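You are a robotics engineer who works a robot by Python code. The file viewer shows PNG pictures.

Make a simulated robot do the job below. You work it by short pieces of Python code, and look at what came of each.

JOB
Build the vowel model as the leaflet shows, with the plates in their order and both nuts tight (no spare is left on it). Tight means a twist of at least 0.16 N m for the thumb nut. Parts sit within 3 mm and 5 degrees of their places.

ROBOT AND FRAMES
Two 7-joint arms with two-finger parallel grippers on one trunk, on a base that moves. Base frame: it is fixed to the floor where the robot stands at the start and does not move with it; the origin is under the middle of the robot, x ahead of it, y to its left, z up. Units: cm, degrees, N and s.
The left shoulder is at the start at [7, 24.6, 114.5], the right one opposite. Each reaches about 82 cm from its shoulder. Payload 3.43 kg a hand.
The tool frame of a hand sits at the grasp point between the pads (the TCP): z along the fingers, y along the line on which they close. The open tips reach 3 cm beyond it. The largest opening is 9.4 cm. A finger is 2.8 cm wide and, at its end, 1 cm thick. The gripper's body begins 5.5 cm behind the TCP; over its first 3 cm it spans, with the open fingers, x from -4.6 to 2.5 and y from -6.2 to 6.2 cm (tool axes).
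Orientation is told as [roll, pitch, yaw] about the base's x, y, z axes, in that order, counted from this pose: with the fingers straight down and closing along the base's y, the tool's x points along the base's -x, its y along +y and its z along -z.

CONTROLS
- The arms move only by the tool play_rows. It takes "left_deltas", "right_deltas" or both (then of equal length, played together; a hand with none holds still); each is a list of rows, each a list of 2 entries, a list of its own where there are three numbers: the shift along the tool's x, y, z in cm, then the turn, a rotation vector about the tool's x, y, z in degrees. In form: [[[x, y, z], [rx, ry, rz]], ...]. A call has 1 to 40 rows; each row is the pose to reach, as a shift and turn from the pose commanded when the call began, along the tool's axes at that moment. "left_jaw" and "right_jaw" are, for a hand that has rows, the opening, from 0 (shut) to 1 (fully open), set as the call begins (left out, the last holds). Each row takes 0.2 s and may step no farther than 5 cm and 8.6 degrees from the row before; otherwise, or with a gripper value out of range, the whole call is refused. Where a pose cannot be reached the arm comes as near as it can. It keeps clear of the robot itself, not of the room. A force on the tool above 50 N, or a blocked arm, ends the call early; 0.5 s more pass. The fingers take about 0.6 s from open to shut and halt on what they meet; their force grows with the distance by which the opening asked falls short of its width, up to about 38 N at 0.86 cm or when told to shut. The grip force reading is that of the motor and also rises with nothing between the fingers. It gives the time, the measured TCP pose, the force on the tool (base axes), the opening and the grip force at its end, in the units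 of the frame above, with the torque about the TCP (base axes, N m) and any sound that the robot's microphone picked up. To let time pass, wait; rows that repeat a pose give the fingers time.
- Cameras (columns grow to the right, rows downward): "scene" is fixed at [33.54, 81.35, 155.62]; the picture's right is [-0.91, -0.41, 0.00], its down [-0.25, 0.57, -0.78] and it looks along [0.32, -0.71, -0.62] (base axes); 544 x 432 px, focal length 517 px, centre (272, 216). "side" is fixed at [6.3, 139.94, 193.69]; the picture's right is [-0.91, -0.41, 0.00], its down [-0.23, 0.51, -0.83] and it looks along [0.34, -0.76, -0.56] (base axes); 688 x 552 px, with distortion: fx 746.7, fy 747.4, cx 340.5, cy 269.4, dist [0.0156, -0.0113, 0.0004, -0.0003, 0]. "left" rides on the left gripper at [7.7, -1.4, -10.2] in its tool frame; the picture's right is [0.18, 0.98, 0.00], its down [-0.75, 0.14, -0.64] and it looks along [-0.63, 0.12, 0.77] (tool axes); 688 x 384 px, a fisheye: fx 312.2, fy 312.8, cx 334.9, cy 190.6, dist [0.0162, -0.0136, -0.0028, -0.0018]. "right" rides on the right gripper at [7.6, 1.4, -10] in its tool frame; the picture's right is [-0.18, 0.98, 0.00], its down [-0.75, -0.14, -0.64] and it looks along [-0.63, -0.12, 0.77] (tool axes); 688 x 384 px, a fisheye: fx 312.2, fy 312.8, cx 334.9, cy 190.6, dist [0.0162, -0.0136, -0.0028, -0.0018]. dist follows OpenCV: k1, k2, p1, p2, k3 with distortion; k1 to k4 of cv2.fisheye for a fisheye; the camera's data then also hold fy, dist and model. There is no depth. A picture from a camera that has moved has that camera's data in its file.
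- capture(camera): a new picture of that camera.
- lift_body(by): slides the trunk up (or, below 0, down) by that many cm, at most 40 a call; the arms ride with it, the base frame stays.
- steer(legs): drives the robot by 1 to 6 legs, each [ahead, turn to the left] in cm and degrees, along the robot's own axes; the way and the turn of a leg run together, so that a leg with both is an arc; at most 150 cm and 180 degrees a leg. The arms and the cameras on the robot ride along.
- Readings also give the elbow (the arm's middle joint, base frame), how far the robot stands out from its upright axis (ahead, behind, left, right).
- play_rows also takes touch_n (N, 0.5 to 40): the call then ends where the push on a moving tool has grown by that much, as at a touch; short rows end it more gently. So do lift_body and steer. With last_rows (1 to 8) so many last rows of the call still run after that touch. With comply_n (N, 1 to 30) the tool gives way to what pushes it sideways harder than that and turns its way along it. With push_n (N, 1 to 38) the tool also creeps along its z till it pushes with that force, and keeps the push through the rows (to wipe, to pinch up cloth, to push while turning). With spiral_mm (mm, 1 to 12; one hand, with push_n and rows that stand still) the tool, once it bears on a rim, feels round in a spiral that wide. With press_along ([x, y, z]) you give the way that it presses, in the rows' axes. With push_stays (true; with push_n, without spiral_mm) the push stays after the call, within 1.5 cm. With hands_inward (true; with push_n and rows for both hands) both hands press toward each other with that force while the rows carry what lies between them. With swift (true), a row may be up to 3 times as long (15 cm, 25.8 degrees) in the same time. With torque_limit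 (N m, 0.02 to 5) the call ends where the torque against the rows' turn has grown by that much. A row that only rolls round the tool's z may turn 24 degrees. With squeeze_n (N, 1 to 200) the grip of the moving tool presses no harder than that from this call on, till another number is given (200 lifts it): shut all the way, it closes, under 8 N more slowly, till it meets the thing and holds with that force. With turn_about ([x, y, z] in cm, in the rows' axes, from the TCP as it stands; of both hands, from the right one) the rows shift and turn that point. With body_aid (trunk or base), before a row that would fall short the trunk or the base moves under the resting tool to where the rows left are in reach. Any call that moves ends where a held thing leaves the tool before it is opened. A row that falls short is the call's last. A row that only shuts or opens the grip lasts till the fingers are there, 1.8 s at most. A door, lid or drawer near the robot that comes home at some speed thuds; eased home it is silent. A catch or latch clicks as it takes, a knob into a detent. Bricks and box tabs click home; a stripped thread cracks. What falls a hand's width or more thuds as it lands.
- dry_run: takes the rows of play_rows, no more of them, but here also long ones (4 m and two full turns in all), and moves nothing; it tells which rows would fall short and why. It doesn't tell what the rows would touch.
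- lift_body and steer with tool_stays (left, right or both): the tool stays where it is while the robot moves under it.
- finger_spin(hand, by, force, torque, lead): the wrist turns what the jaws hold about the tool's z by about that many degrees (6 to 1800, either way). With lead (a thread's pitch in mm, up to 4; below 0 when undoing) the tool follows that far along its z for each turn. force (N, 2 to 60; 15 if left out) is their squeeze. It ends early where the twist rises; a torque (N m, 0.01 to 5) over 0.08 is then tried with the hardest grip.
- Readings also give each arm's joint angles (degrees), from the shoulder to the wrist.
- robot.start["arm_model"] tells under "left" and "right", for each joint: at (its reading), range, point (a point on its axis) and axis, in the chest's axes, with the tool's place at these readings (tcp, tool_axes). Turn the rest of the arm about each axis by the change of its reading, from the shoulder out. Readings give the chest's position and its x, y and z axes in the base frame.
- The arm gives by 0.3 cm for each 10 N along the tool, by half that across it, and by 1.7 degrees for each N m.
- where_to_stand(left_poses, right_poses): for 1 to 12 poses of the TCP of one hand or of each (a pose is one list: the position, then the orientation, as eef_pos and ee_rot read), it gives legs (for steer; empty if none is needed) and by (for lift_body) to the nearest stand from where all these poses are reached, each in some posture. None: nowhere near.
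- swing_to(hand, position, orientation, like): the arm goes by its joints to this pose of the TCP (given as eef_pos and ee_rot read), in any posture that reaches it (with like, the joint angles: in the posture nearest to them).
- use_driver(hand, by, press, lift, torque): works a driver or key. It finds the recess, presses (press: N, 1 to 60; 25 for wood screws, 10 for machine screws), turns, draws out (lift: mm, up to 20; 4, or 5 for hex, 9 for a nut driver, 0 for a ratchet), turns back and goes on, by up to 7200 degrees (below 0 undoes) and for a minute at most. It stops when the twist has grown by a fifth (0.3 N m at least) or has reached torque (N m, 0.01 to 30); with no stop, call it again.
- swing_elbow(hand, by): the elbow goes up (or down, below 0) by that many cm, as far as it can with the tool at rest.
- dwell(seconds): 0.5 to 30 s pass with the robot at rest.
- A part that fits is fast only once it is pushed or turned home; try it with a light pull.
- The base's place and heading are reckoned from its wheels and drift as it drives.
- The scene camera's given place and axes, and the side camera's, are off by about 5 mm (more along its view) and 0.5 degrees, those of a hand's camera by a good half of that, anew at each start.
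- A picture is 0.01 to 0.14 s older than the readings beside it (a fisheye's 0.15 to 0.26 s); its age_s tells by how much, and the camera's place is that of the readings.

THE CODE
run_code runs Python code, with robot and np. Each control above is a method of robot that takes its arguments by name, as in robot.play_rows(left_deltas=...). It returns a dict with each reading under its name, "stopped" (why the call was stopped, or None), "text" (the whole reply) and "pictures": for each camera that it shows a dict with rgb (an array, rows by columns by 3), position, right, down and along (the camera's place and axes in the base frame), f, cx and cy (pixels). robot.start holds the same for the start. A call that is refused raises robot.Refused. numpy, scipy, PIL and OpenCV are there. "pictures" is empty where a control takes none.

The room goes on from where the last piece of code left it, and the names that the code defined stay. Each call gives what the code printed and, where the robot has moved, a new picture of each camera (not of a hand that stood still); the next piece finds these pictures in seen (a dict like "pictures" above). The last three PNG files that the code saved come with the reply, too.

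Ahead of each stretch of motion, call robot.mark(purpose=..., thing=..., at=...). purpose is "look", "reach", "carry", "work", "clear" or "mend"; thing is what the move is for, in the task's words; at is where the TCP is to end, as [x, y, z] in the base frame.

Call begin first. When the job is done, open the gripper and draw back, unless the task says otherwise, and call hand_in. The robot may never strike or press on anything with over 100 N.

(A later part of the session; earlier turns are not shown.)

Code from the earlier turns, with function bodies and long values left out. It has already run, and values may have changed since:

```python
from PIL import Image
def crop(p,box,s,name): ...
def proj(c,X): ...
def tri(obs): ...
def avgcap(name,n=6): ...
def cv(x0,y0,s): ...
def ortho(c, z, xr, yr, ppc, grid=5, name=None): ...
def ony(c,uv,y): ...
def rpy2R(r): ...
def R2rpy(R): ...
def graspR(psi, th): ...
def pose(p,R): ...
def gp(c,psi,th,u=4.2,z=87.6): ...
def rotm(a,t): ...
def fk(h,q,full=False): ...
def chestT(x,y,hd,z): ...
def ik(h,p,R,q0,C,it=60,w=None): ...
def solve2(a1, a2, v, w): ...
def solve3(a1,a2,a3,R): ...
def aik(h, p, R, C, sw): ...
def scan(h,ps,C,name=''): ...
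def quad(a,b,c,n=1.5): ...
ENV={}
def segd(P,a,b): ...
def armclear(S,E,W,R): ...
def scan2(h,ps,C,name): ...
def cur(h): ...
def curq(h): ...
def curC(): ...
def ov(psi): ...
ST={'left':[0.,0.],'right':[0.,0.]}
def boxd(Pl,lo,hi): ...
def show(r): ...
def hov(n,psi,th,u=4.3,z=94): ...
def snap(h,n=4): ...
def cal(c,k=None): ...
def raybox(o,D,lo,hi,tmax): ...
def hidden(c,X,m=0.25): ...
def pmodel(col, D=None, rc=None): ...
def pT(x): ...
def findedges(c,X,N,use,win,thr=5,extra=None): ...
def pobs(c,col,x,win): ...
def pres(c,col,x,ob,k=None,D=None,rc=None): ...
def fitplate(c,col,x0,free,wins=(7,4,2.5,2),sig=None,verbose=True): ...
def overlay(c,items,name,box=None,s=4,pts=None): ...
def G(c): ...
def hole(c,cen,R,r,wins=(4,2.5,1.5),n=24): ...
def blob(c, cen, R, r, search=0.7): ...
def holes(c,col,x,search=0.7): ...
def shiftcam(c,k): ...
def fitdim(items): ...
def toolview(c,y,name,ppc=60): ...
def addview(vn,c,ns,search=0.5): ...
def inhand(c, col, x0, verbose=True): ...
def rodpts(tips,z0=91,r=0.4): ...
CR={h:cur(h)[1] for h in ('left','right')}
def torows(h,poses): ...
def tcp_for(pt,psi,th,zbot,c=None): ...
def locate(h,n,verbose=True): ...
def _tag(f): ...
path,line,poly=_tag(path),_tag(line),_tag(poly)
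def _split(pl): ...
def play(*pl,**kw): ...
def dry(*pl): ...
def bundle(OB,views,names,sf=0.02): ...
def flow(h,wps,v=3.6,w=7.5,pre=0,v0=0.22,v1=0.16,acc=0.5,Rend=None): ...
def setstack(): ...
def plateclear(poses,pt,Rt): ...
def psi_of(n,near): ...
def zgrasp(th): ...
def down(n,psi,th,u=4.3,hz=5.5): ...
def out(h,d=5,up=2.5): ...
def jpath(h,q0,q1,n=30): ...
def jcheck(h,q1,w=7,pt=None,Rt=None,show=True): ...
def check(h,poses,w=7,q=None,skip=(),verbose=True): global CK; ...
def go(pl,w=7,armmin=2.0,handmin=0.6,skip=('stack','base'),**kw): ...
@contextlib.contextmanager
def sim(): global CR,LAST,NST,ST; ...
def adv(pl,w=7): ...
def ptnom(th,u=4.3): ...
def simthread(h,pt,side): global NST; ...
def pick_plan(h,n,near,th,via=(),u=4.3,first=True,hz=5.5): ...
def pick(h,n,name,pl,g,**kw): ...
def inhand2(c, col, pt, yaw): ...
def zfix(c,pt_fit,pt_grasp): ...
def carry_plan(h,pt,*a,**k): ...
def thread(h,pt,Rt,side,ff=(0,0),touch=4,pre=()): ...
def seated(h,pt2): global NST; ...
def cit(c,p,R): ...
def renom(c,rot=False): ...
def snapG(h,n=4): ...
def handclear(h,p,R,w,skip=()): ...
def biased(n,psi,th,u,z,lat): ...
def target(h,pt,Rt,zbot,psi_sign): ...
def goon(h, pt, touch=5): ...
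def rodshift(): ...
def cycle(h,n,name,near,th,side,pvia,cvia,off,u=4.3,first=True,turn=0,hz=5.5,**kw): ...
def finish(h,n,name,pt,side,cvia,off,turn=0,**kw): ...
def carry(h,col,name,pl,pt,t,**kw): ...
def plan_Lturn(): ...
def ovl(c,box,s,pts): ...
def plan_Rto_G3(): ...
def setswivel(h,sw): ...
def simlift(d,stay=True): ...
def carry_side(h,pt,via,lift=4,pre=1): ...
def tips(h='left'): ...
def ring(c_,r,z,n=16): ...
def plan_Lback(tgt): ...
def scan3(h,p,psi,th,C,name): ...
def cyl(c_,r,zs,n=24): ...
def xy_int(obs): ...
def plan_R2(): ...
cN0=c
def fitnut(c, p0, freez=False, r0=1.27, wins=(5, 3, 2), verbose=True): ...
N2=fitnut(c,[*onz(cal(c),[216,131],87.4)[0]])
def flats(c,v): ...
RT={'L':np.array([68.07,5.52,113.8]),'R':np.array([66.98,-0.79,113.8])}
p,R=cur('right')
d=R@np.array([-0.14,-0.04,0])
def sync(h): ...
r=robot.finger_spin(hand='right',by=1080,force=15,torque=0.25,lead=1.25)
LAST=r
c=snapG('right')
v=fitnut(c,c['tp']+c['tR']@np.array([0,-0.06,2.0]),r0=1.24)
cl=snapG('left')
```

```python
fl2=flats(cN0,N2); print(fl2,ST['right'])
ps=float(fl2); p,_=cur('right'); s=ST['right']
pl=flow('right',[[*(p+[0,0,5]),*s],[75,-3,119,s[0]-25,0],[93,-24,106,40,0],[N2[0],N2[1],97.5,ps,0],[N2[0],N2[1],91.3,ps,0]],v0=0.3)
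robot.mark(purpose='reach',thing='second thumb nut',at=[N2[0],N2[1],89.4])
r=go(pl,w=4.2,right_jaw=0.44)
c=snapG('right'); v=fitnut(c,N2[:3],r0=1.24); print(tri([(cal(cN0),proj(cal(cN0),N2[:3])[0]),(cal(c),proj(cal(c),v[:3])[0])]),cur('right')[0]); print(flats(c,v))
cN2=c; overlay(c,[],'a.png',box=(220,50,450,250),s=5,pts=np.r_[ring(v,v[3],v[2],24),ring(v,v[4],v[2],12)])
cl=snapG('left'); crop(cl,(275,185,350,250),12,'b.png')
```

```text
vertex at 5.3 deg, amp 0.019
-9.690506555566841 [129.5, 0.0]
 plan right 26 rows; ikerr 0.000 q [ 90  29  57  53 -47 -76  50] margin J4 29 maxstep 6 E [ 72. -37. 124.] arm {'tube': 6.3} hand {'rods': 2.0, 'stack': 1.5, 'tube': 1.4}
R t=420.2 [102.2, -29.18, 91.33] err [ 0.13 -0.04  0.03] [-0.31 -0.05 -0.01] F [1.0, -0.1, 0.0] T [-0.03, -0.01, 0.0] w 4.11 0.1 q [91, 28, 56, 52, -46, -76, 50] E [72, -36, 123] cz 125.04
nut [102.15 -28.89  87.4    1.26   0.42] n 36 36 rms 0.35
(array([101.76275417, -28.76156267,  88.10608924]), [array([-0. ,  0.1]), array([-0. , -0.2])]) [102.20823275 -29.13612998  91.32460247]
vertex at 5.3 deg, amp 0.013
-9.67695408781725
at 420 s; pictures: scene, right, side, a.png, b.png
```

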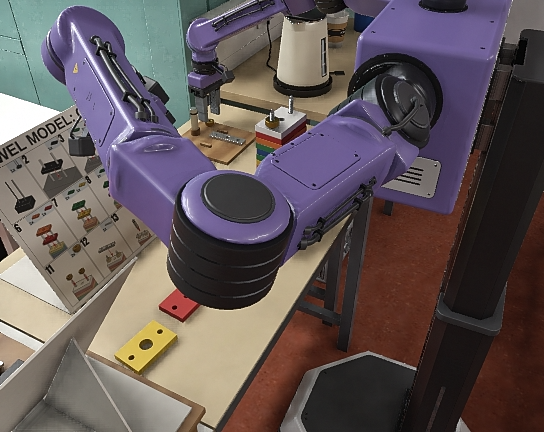

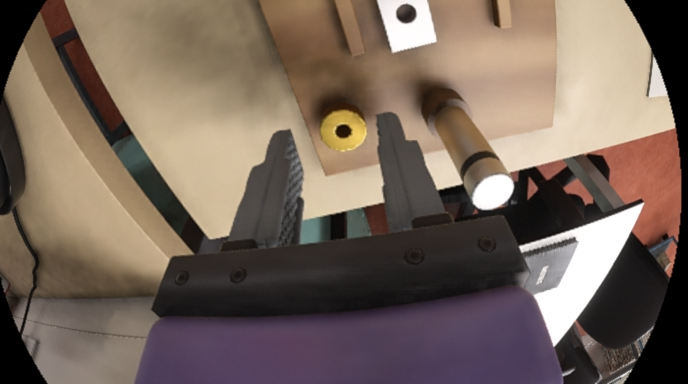

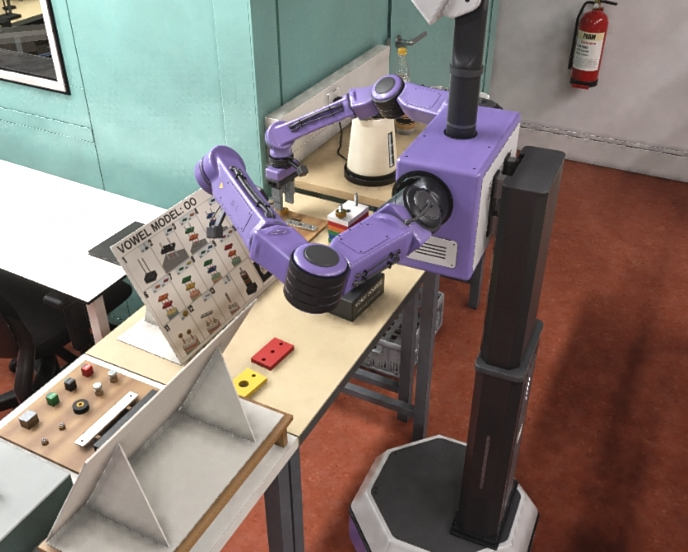

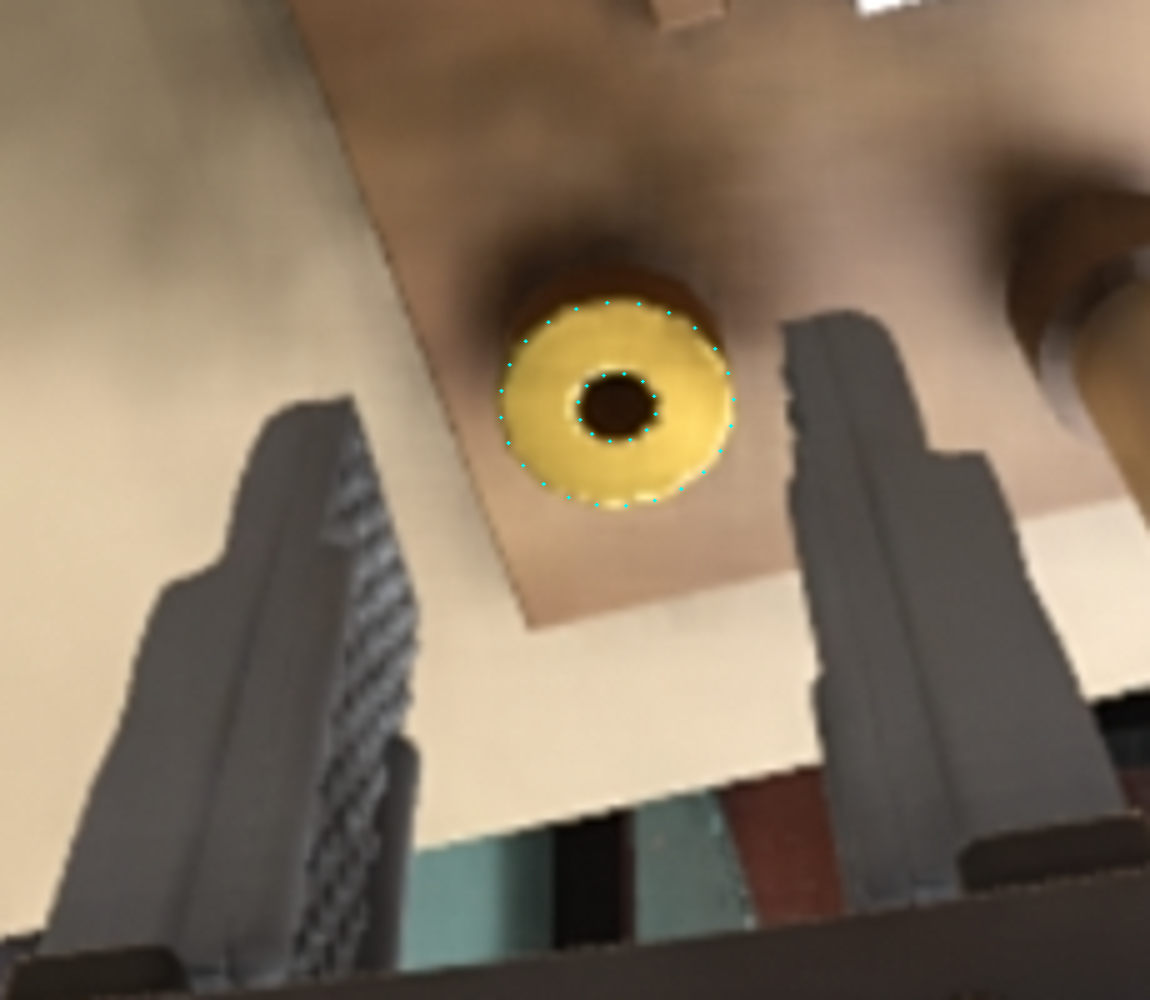

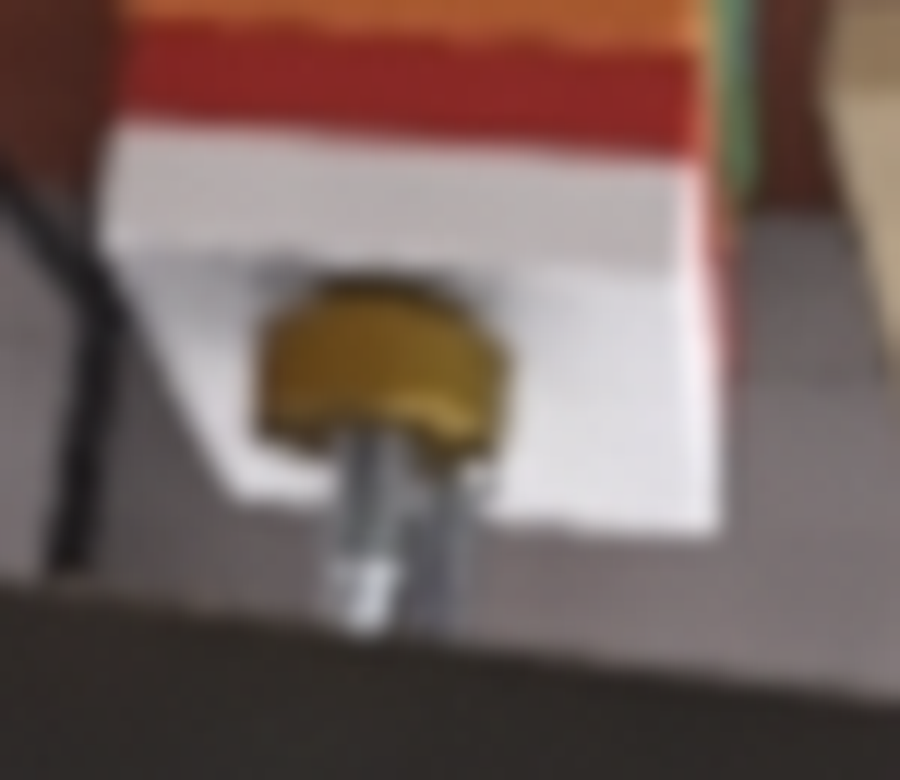

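```python
g=np.array([v[0],v[1],0])+graspR(ps,0)@np.array([-0.07,0.06,0]); g[2]=89.45
r=go(flow('right',[[g[0],g[1],90.5,ps,0],[*g,ps,0]],v=0.55,w=5,v0=0.8,v1=0.6),w=4.2,touch_n=4)
c=snapG('right'); v=fitnut(c,[v[0],v[1],87.38],r0=1.25); ptN=(v[:3]-c['tp'])@c['tR']; print('nut in tool',ptN.round(2)); assert np.abs(ptN[:2]).max()<0.3
cN2b=c
tg=RT['R']+[0,0,6.3]; p,_=cur('right')
pl=flow('right',[[*(p+[0,0,6.5]),ps,0],[90,-22,109,30,0],[75,-6,119.5,70,0],[*tg,80.7,0]],pre=1,v0=0.3,v1=0.25)
robot.mark(purpose='carry',thing='second thumb nut',at=(RT['R']+[0,0,0.5]).tolist())
r=go(pl,w=2.6,right_jaw=0.0)
c=snapG('right'); v=fitnut(c,c['tp']+c['tR']@ptN,r0=1.24); ptN=(v[:3]-c['tp'])@c['tR']; print('nut in tool',ptN.round(2),c['gap'])
overlay(c,[],'a.png',box=(290,70,390,210),s=8,pts=np.r_[ring(v,v[3],v[2],24),ring(v,v[4],v[2],12),[RT['L']],[RT['R']]])
```

```text
plan right 4 rows; ikerr 0.000 q [ 88  27  56  50 -46 -74  48] margin J4 48 maxstep 1 E [ 72. -36. 123.] arm {'tube': 4.6} hand {'tube': 1.1}
R t=421.4 [102.25, -28.82, 89.49] err [0.02 0.02 0.04] [-0.33 -0.15 -0.01] F [0.1, -0.2, 0.1] T [-0.01, 0.01, 0.01] w 4.11 0.0 q [88, 26, 56, 50, -46, -74, 48] E [72, -35, 123] cz 125.04
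nut [102.07 -28.89  87.38   1.27   0.42] n 36 36 rms 0.33
nut in tool [ 0.11 -0.08  2.11]
 plan right 21 rows; ikerr 0.000 q [133  25  83 124 -23 -95  40] margin J4 20 maxstep 9 E [ 66. -34. 143.] arm {'tube': 4.6} hand {'rods': 3.3, 'tube': 1.5}
R t=426.4 [66.94, -0.94, 119.86] err [-0.04 -0.15 -0.24] [ 0.18 -0.13 -0.  ] F [-0.5, 0.0, -0.7] T [0.01, 0.0, -0.02] w 2.35 38.2 q [130, 25, 84, 124, -24, -96, 42] E [67, -34, 143] cz 125.23
nut [ 66.99  -0.9  117.82   1.27   0.43] n 17 34 rms 0.37
nut in tool [-0.03 -0.08  2.11] [-0.09  0.04  0.14]
at 426 s; pictures: scene, right, side, a.png
```

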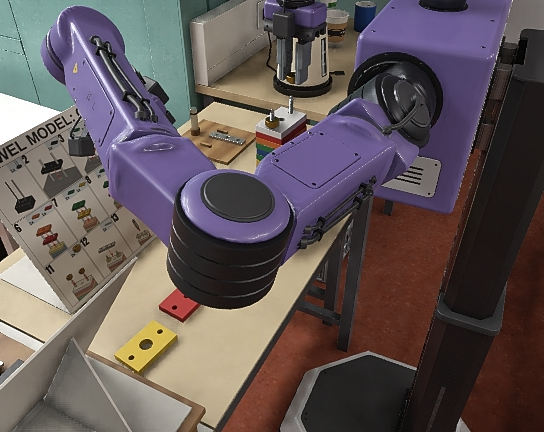

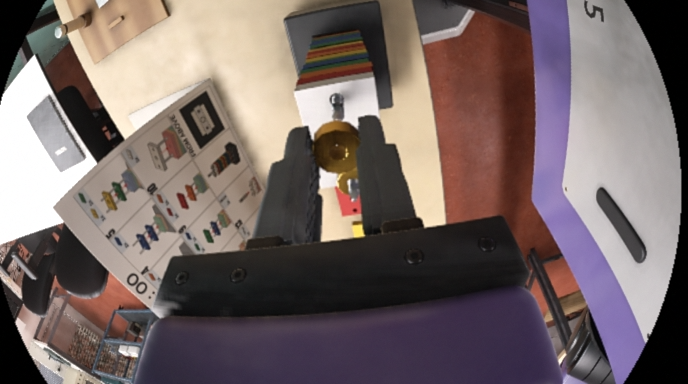

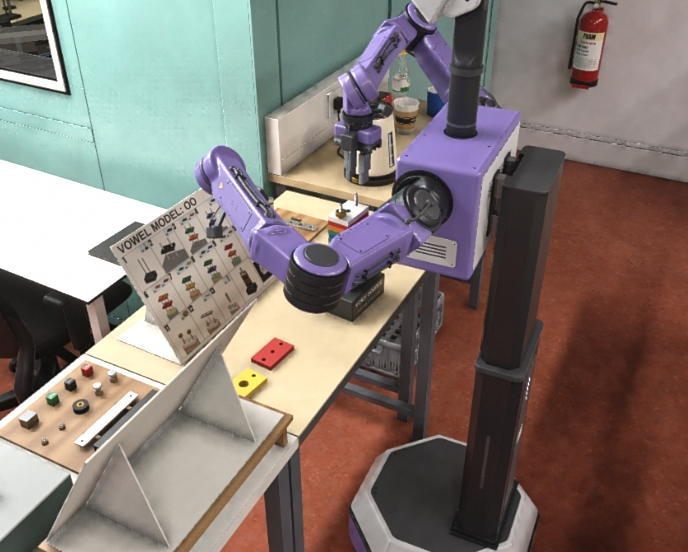

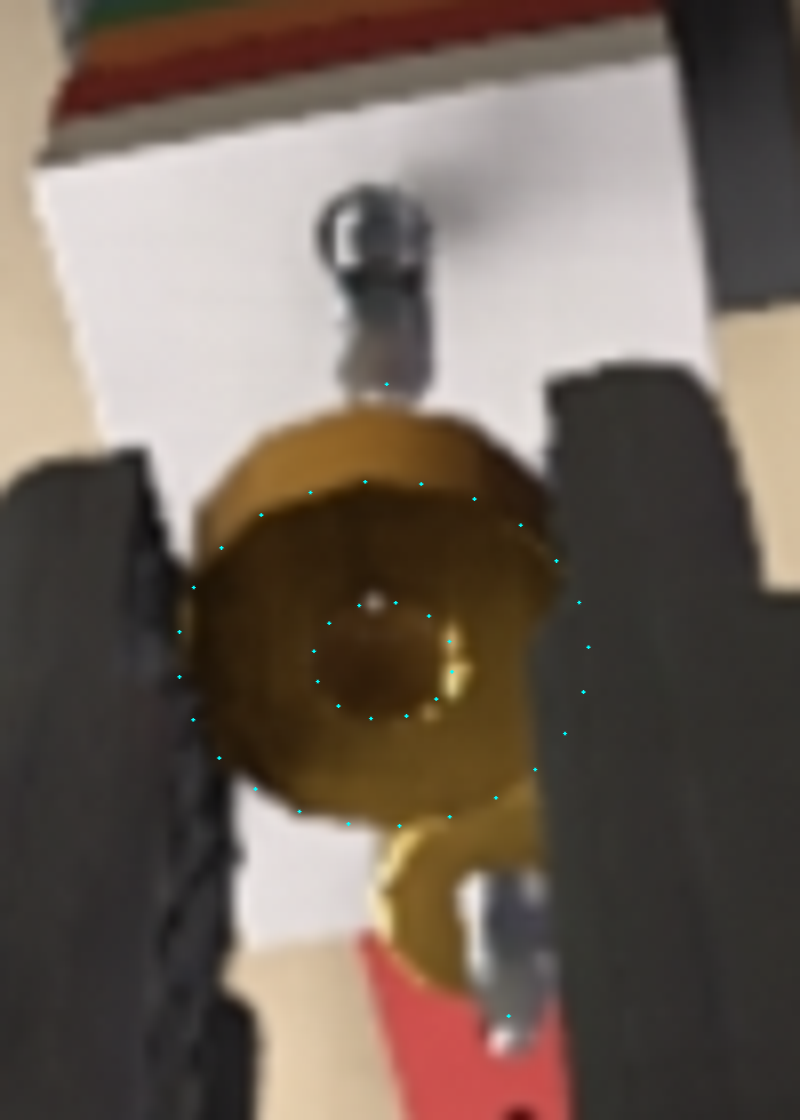

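```python
import inspect
print({k:LAST[k] for k in LAST if k not in ('text','pictures')})
print(cur('right'), ST, RT, ptN)
```

```text
{'stopped': None, 'time_s': 426.4, 'left_eef_pos': [76.18, 26.91, 116.44], 'left_ee_rot': [0.3, -28.2, -110.2], 'left_force': [0.3, 0.3, -0.5], 'left_torque': [-0.02, 0.01, 0.02], 'left_gripper_width': 7.11, 'left_finger_force': 0.1, 'left_joint angles': [134.0, 83.7, 58.2, 121.4, -18.9, -107.8, -36.7], 'left_elbow': [51.06, 53.01, 127.97], 'right_eef_pos': array([ 66.89697137,  -0.91874728, 119.93097078]), 'right_ee_rot': array([-0.04452342, -0.23196331, 80.70034733]), 'right_force': [-0.5, 0.0, -0.7], 'right_torque': [0.01, 0.0, -0.02], 'right_gripper_width': 2.35, 'right_finger_force': 38.2, 'right_joint angles': [130.3, 25.3, 84.2, 124.4, -23.9, -96.1, 42.1], 'right_elbow': [66.71, -34.33, 142.75], "right joints allow a turn about the tool's z of": [170.0, -270.0], 'trunk travel left (down, up)': [-83.2, 0.8], 'robot x, y, heading': [38.44, -0.39, -0.0], 'stands out': [46.1, 27.2, 60.1, 40.2], 'chest position': [38.8, 0.1, 125.23], 'chest axes': [[1.0, -0.0035, 0.0], [0.0035, 1.0, -0.0004], [0.0, 0.0004, 1.0]], 'right_raw': (array([ 66.94,  -0.94, 119.86]), array([[-0.16160284, -0.98685323,  0.00228649],
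       [-0.9868497 ,  0.16160959,  0.00316271],
       [-0.00349065, -0.00174532, -0.99999238]]))}
(array([ 66.89697137,  -0.91874728, 119.93097078]), array([[-0.16159651, -0.98685589,  0.0014211 ],
       [-0.98684861,  0.16160089,  0.00386973],
       [-0.00404851, -0.00077707, -0.9999915 ]])) {'left': [np.float64(-110.0), np.float64(-28.0)], 'right': [np.float64(80.7), np.float64(0.0)]} {'L': array([ 68.07,   5.52, 113.8 ]), 'R': array([ 66.98,  -0.79, 113.8 ])} [-0.02582593 -0.08215888  2.11377286]
at 426 s; pictures: none, as the robot has not moved
```

```python
x,y=67.0,-0.66
x-= (graspR(80.7,0)@np.array([ptN[0],ptN[1],0]))[0]; y-=(graspR(80.7,0)@np.array([ptN[0],ptN[1],0]))[1]
print(x,y)
robot.mark(purpose='carry',thing='second thumb nut',at=[round(x,1),round(y,1),114.2])
r=go(poly('right',[[x,y,118.6],[x,y,113.9]],0.45,R=graspR(80.7,0)),w=2.4,touch_n=3,handmin=0.3)
```

```text
66.9147474701233 -0.6722092770061909
 plan right 15 rows; ikerr 0.000 q [124  23  80 128 -36 -89  43] margin J4 16 maxstep 1 E [ 69. -33. 141.] arm {} hand {'rods': 1.1, 'stack': 0.5}
R t=430.1 [67.1, -0.62, 114.44] err [0.19 0.05 0.54] [ 0.26 -0.25 -0.  ] F [2.5, 0.5, 1.5] T [-0.01, -0.05, 0.01] w 2.35 38.8 q [125, 24, 80, 128, -35, -89, 43] E [69, -34, 141] cz 125.34
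   ! ["stopped in row 15 (right hand): the force on the tool changed by as much as was asked; the commanded pose now lies on the row's line, as far along as the tool got"]
at 430 s; pictures: scene, right, side
```

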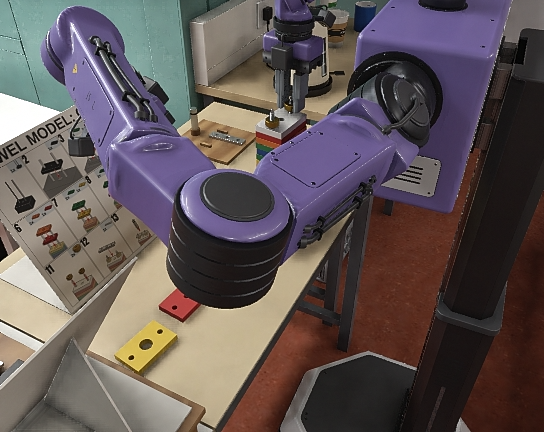

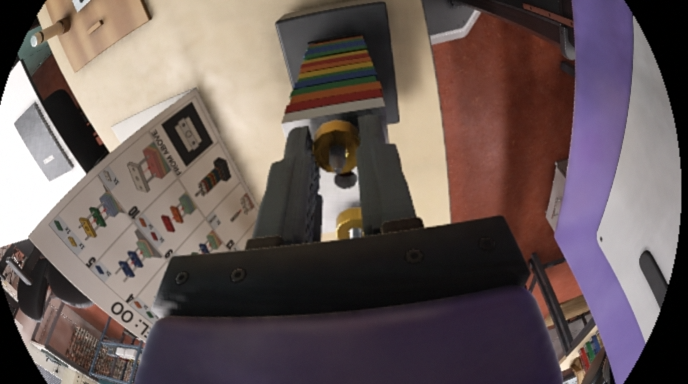

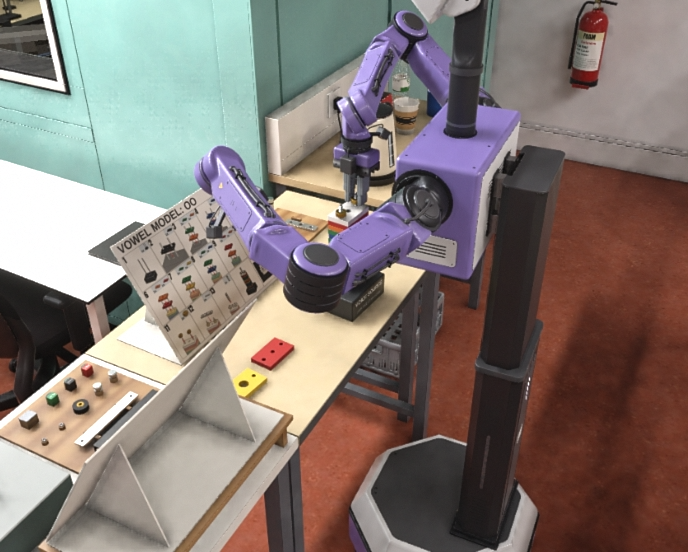

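```python
c=snapG('right'); cl=snapG('left')
print(c['tp'],R2rpy(c['tR']),c['gap'])
Image.fromarray(c['rgb']).crop((290,95,400,260)).resize((880,1320),Image.BICUBIC).save('/tmp/a.png')
Image.fromarray(cl['rgb']).crop((275,175,350,250)).resize((900,900),Image.BICUBIC).save('/tmp/b.png')
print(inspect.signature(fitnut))
```

```text
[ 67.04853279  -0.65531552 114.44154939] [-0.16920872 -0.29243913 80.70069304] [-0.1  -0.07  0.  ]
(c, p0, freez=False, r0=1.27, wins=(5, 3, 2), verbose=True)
at 430 s; pictures: a.png, b.png
```

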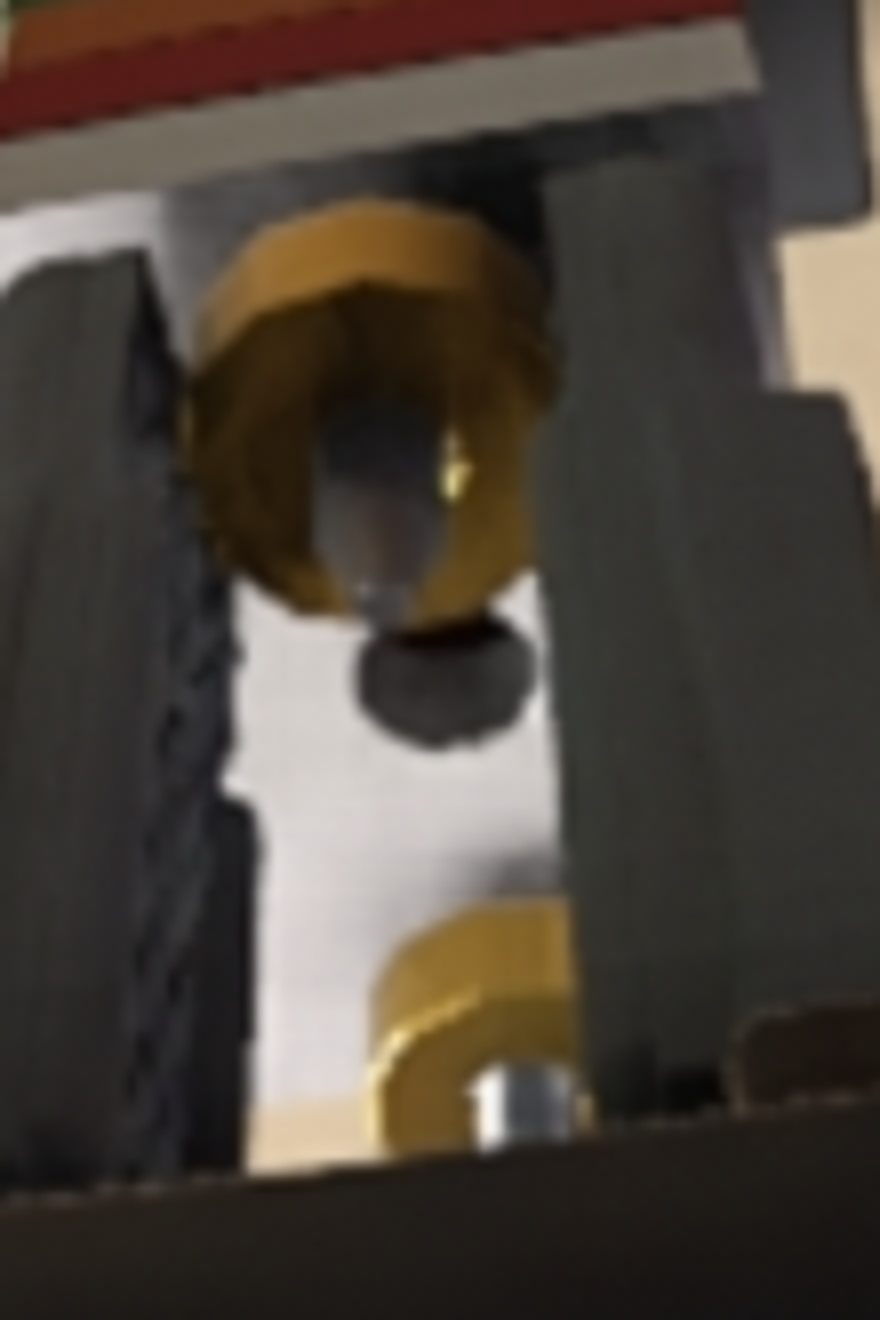

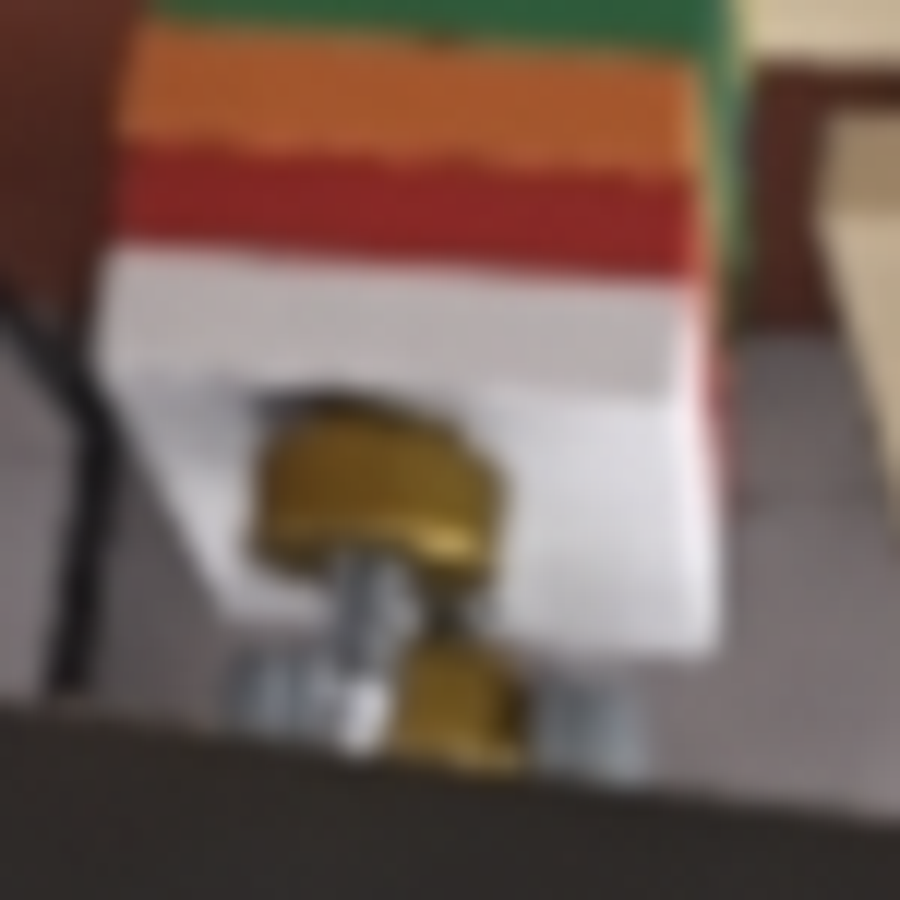

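```python
p0=c['tp']+c['tR']@ptN
o=fitnut(c,p0)
print(o)
```

```text
nut [ 67.17  -0.63 112.33   1.27   0.43] n 16 25 rms 0.51
[ 67.17374238  -0.62743522 112.32818873   1.27467092   0.4343806 ]
at 430 s; pictures: none, as the robot has not moved
```

```python
robot.mark(purpose='work',thing='second thumb nut',at=[67.1,-0.6,113.7])
r=robot.finger_spin(hand='right',by=1800,force=15,torque=0.25,lead=1.25)
LAST=r; sync('right'); show(r)
```

```text
t 497.9 stopped: None | chest [38.69, -0.01, 125.35] []
  left [76.18, 26.89, 116.44] [0.4, -28.0, -110.1] F [0.5, 0.5, 0.8] T [0.0, -0.03, 0.03] w 7.11 0.0 q [134, 84, 58, 122, -19, -108, -37] E [51.0, 53.0, 128.0]
  right [67.13, -0.8, 114.02] [-0.4, 0.3, -68.8] F [0.3, 0.5, 0.0] T [0.0, -0.02, 0.0] w 3.73 0.0 q [170, 2, 51, 128, 3, -56, 141] E [53.0, -23.0, 153.0]
   ['fingers rolled: 1230.0', 'strokes: 8']
at 498 s; pictures: scene, right, side
```

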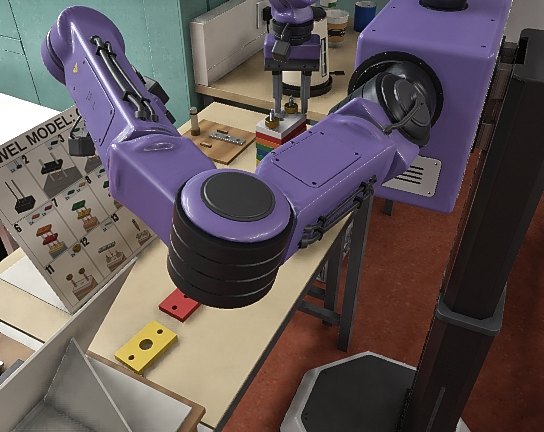

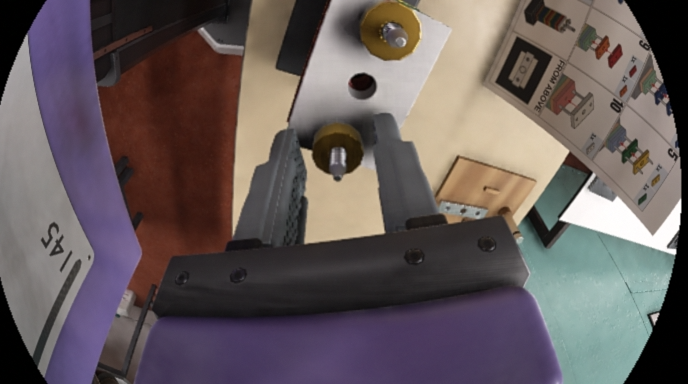

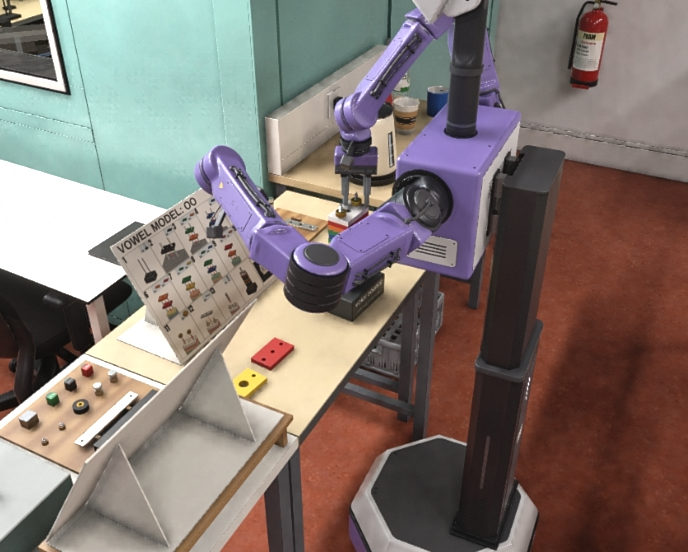

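```python
print(r['text'])
c=snapG('right'); print(c['tp'],R2rpy(c['tR']))
o=fitnut(c,np.array([67.15,-0.65,111.9]))
o=fitnut(c,np.array([67.15,-0.65,111.9]),freez=True)
o=fitnut(c,np.array([68.15,5.6,111.8]))
Image.fromarray(c['rgb']).crop((270,0,460,210)).resize((1140,1260),Image.BICUBIC).save('/tmp/a.png')
```

```text
time_s: 497.9
left_eef_pos: [76.18, 26.89, 116.44]
left_ee_rot: [0.4, -28.0, -110.1]
left_force: [0.5, 0.5, 0.8]
left_mean force: [0.14, -0.09, -0.17]
left_torque: [0.0, -0.03, 0.03]
left_gripper_width: 7.11
left_finger_force: 0.0
left_joint angles: [133.9, 83.8, 58.2, 121.5, -19.0, -107.7, -36.8]
left_elbow: [51.06, 53.01, 127.97]
right_eef_pos: [67.13, -0.8, 114.02]
right_ee_rot: [-0.4, 0.3, -68.8]
right_force: [0.3, 0.5, 0.0]
right_mean force: [-0.19, 0.16, -0.18]
right_torque: [0.0, -0.02, 0.0]
right_gripper_width: 3.73
right_finger_force: 0.0
right_joint angles: [169.5, 1.5, 50.6, 127.6, 3.1, -55.6, 141.3]
right_elbow: [52.59, -23.47, 153.39]
trunk travel left (down, up): [-83.3, 0.7]
robot x, y, heading: [38.44, -0.4, -0.0]
stands out: [46.1, 27.2, 60.0, 31.5]
chest position: [38.69, -0.01, 125.35]
chest axes: [[1.0, -0.0035, -0.0001], [0.0035, 1.0, -0.0001], [0.0001, 0.0001, 1.0]]
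fingers rolled: 1230.0
strokes: 8
[ 67.16260124  -0.76842182 114.02072798] [ -0.33265954   0.27863272 -68.77106612]
nut [ 67.1   -0.83 111.9    1.35   0.36] n 27 33 rms 0.76
nut [ 67.01  -0.36 112.66   1.27   0.34] n 27 33 rms 0.73
nut [ 68.12   5.43 111.8    1.26   0.39] n 32 35 rms 0.64
at 498 s; pictures: a.png
```

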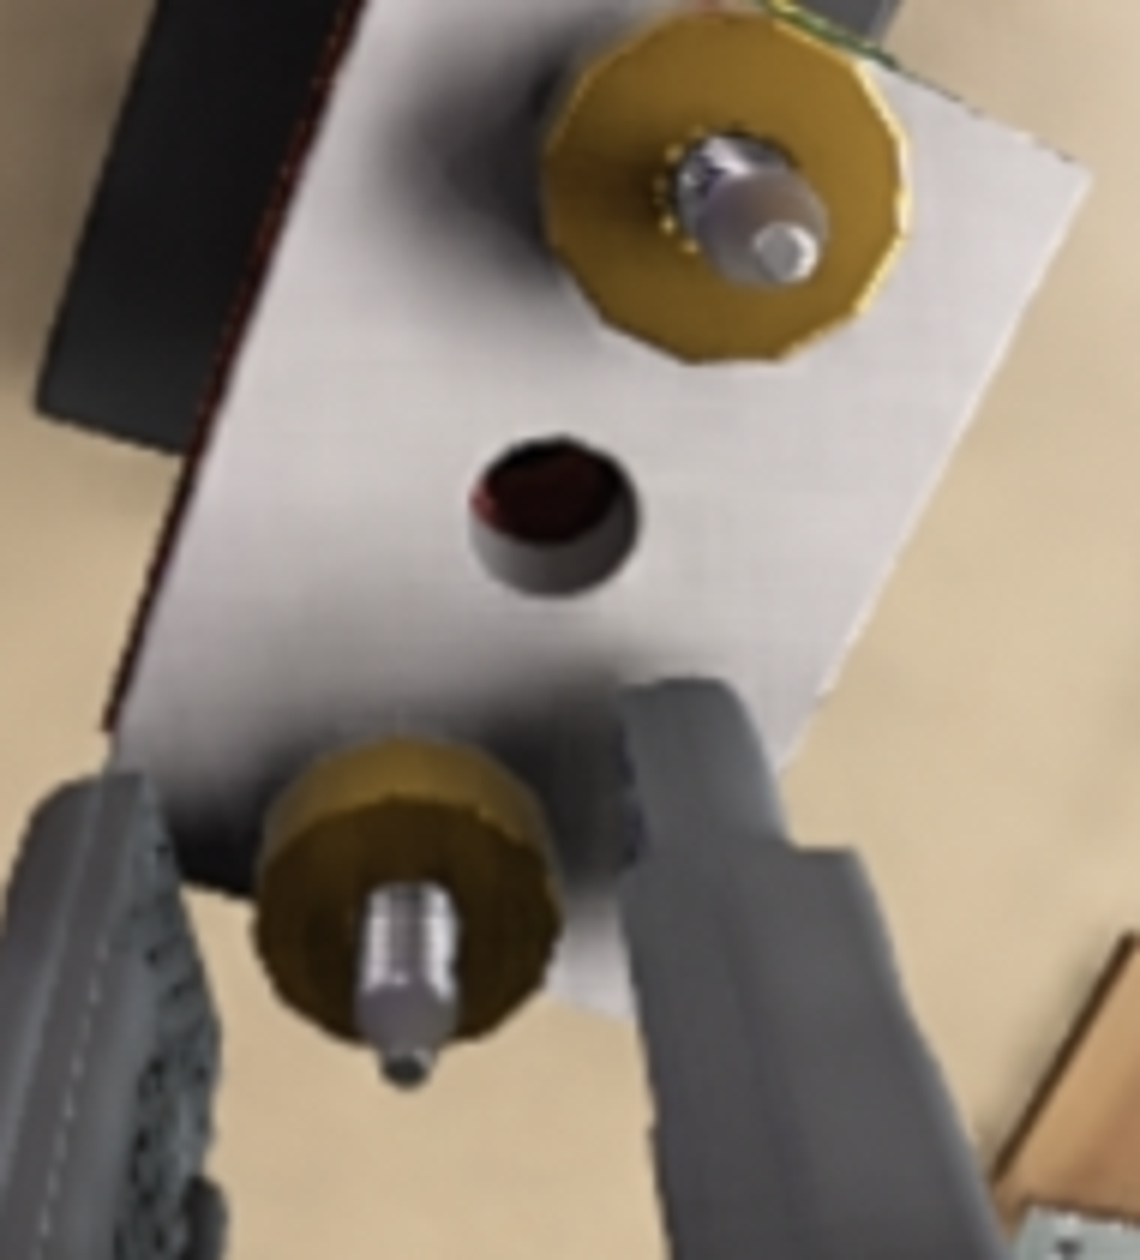

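```python
robot.mark(purpose='work',thing='second thumb nut',at=[67.1,-0.8,113.9])
r=robot.finger_spin(hand='right',by=720,force=15,torque=0.25,lead=1.25)
LAST=r; sync('right'); show(r)
```

```text
t 534.7 stopped: the twist at the wrist rose to the torque asked for | chest [38.69, -0.01, 125.35] []
  left [76.19, 26.89, 116.44] [0.4, -28.0, -110.1] F [-0.8, 0.4, -0.2] T [-0.03, 0.04, 0.03] w 7.11 0.0 q [134, 84, 58, 122, -19, -108, -37] E [51.0, 53.0, 128.0]
  right [67.09, -0.79, 113.84] [0.3, 0.1, 75.7] F [-0.2, 0.1, -0.1] T [0.01, 0.0, 0.01] w 3.69 0.1 q [142, 18, 67, 128, -28, -73, 32] E [64.0, -31.0, 147.0]
   ['fingers rolled: 191.0', 'strokes: 5', 'stopped: the twist at the wrist rose to the torque asked for']
at 535 s; pictures: scene, right, side
```

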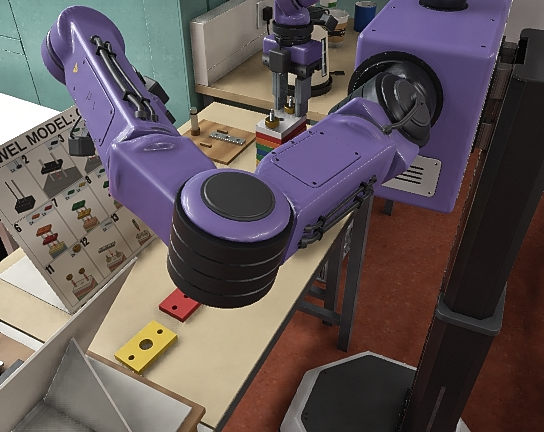

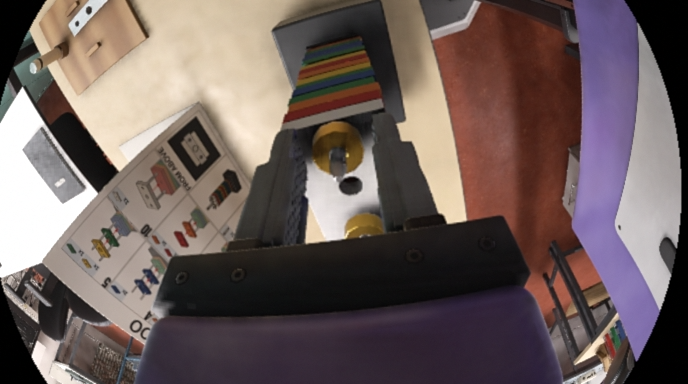

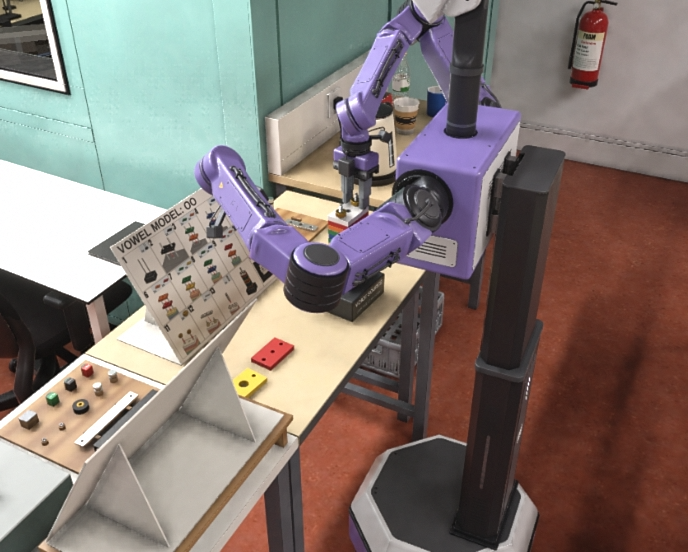

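```python
c=snapG('right'); cT2=c; print(c['tp'],R2rpy(c['tR']))
Image.fromarray(c['rgb']).crop((20,0,160,100)).resize((1260,900),Image.BICUBIC).save('/tmp/a.png')
Image.fromarray(c['rgb']).crop((40,95,270,330)).resize((1150,1175),Image.BICUBIC).save('/tmp/b.png')
for n in ('cN0','cN2','cN2b'):
    k=globals()[n]; print(n,k['tp'],R2rpy(k['tR']),proj(cal(k),np.array([[93.95,-23.8,86.7],[103.15,-23.35,93.6]])))
Image.fromarray(np.vstack([cN0['rgb'],cN2['rgb'],cN2b['rgb']])).save('/tmp/c.png')
print(ENV.keys())
```

```text
[ 67.03338147  -0.76688936 113.85498962] [ 0.31474153  0.09419597 75.69783062]
cN0 [100.00654368 -17.88768681  99.62139675] [ 0.1152203  -0.1173633   0.10910591] [[245.1631121   22.39698733]
 [267.69185643 171.66579657]]
cN2 [102.20823275 -29.13612998  91.32460247] [-0.2395846  -0.09987704 -9.68120926] [[386.67803702 -51.0648257 ]
 [487.0452178  191.42991276]]
cN2b [102.18324123 -28.8210188   89.49323261] [-0.27442087 -0.22292289 -9.68267956] [[386.21356344 -51.55798375]
 [495.95438037 228.34970646]]
dict_keys(['stand', 'leaflet', 'rtable', 'kettle', 'rods', 'base', 'stack', 'tube'])
at 535 s; pictures: a.png, b.png, c.png
```

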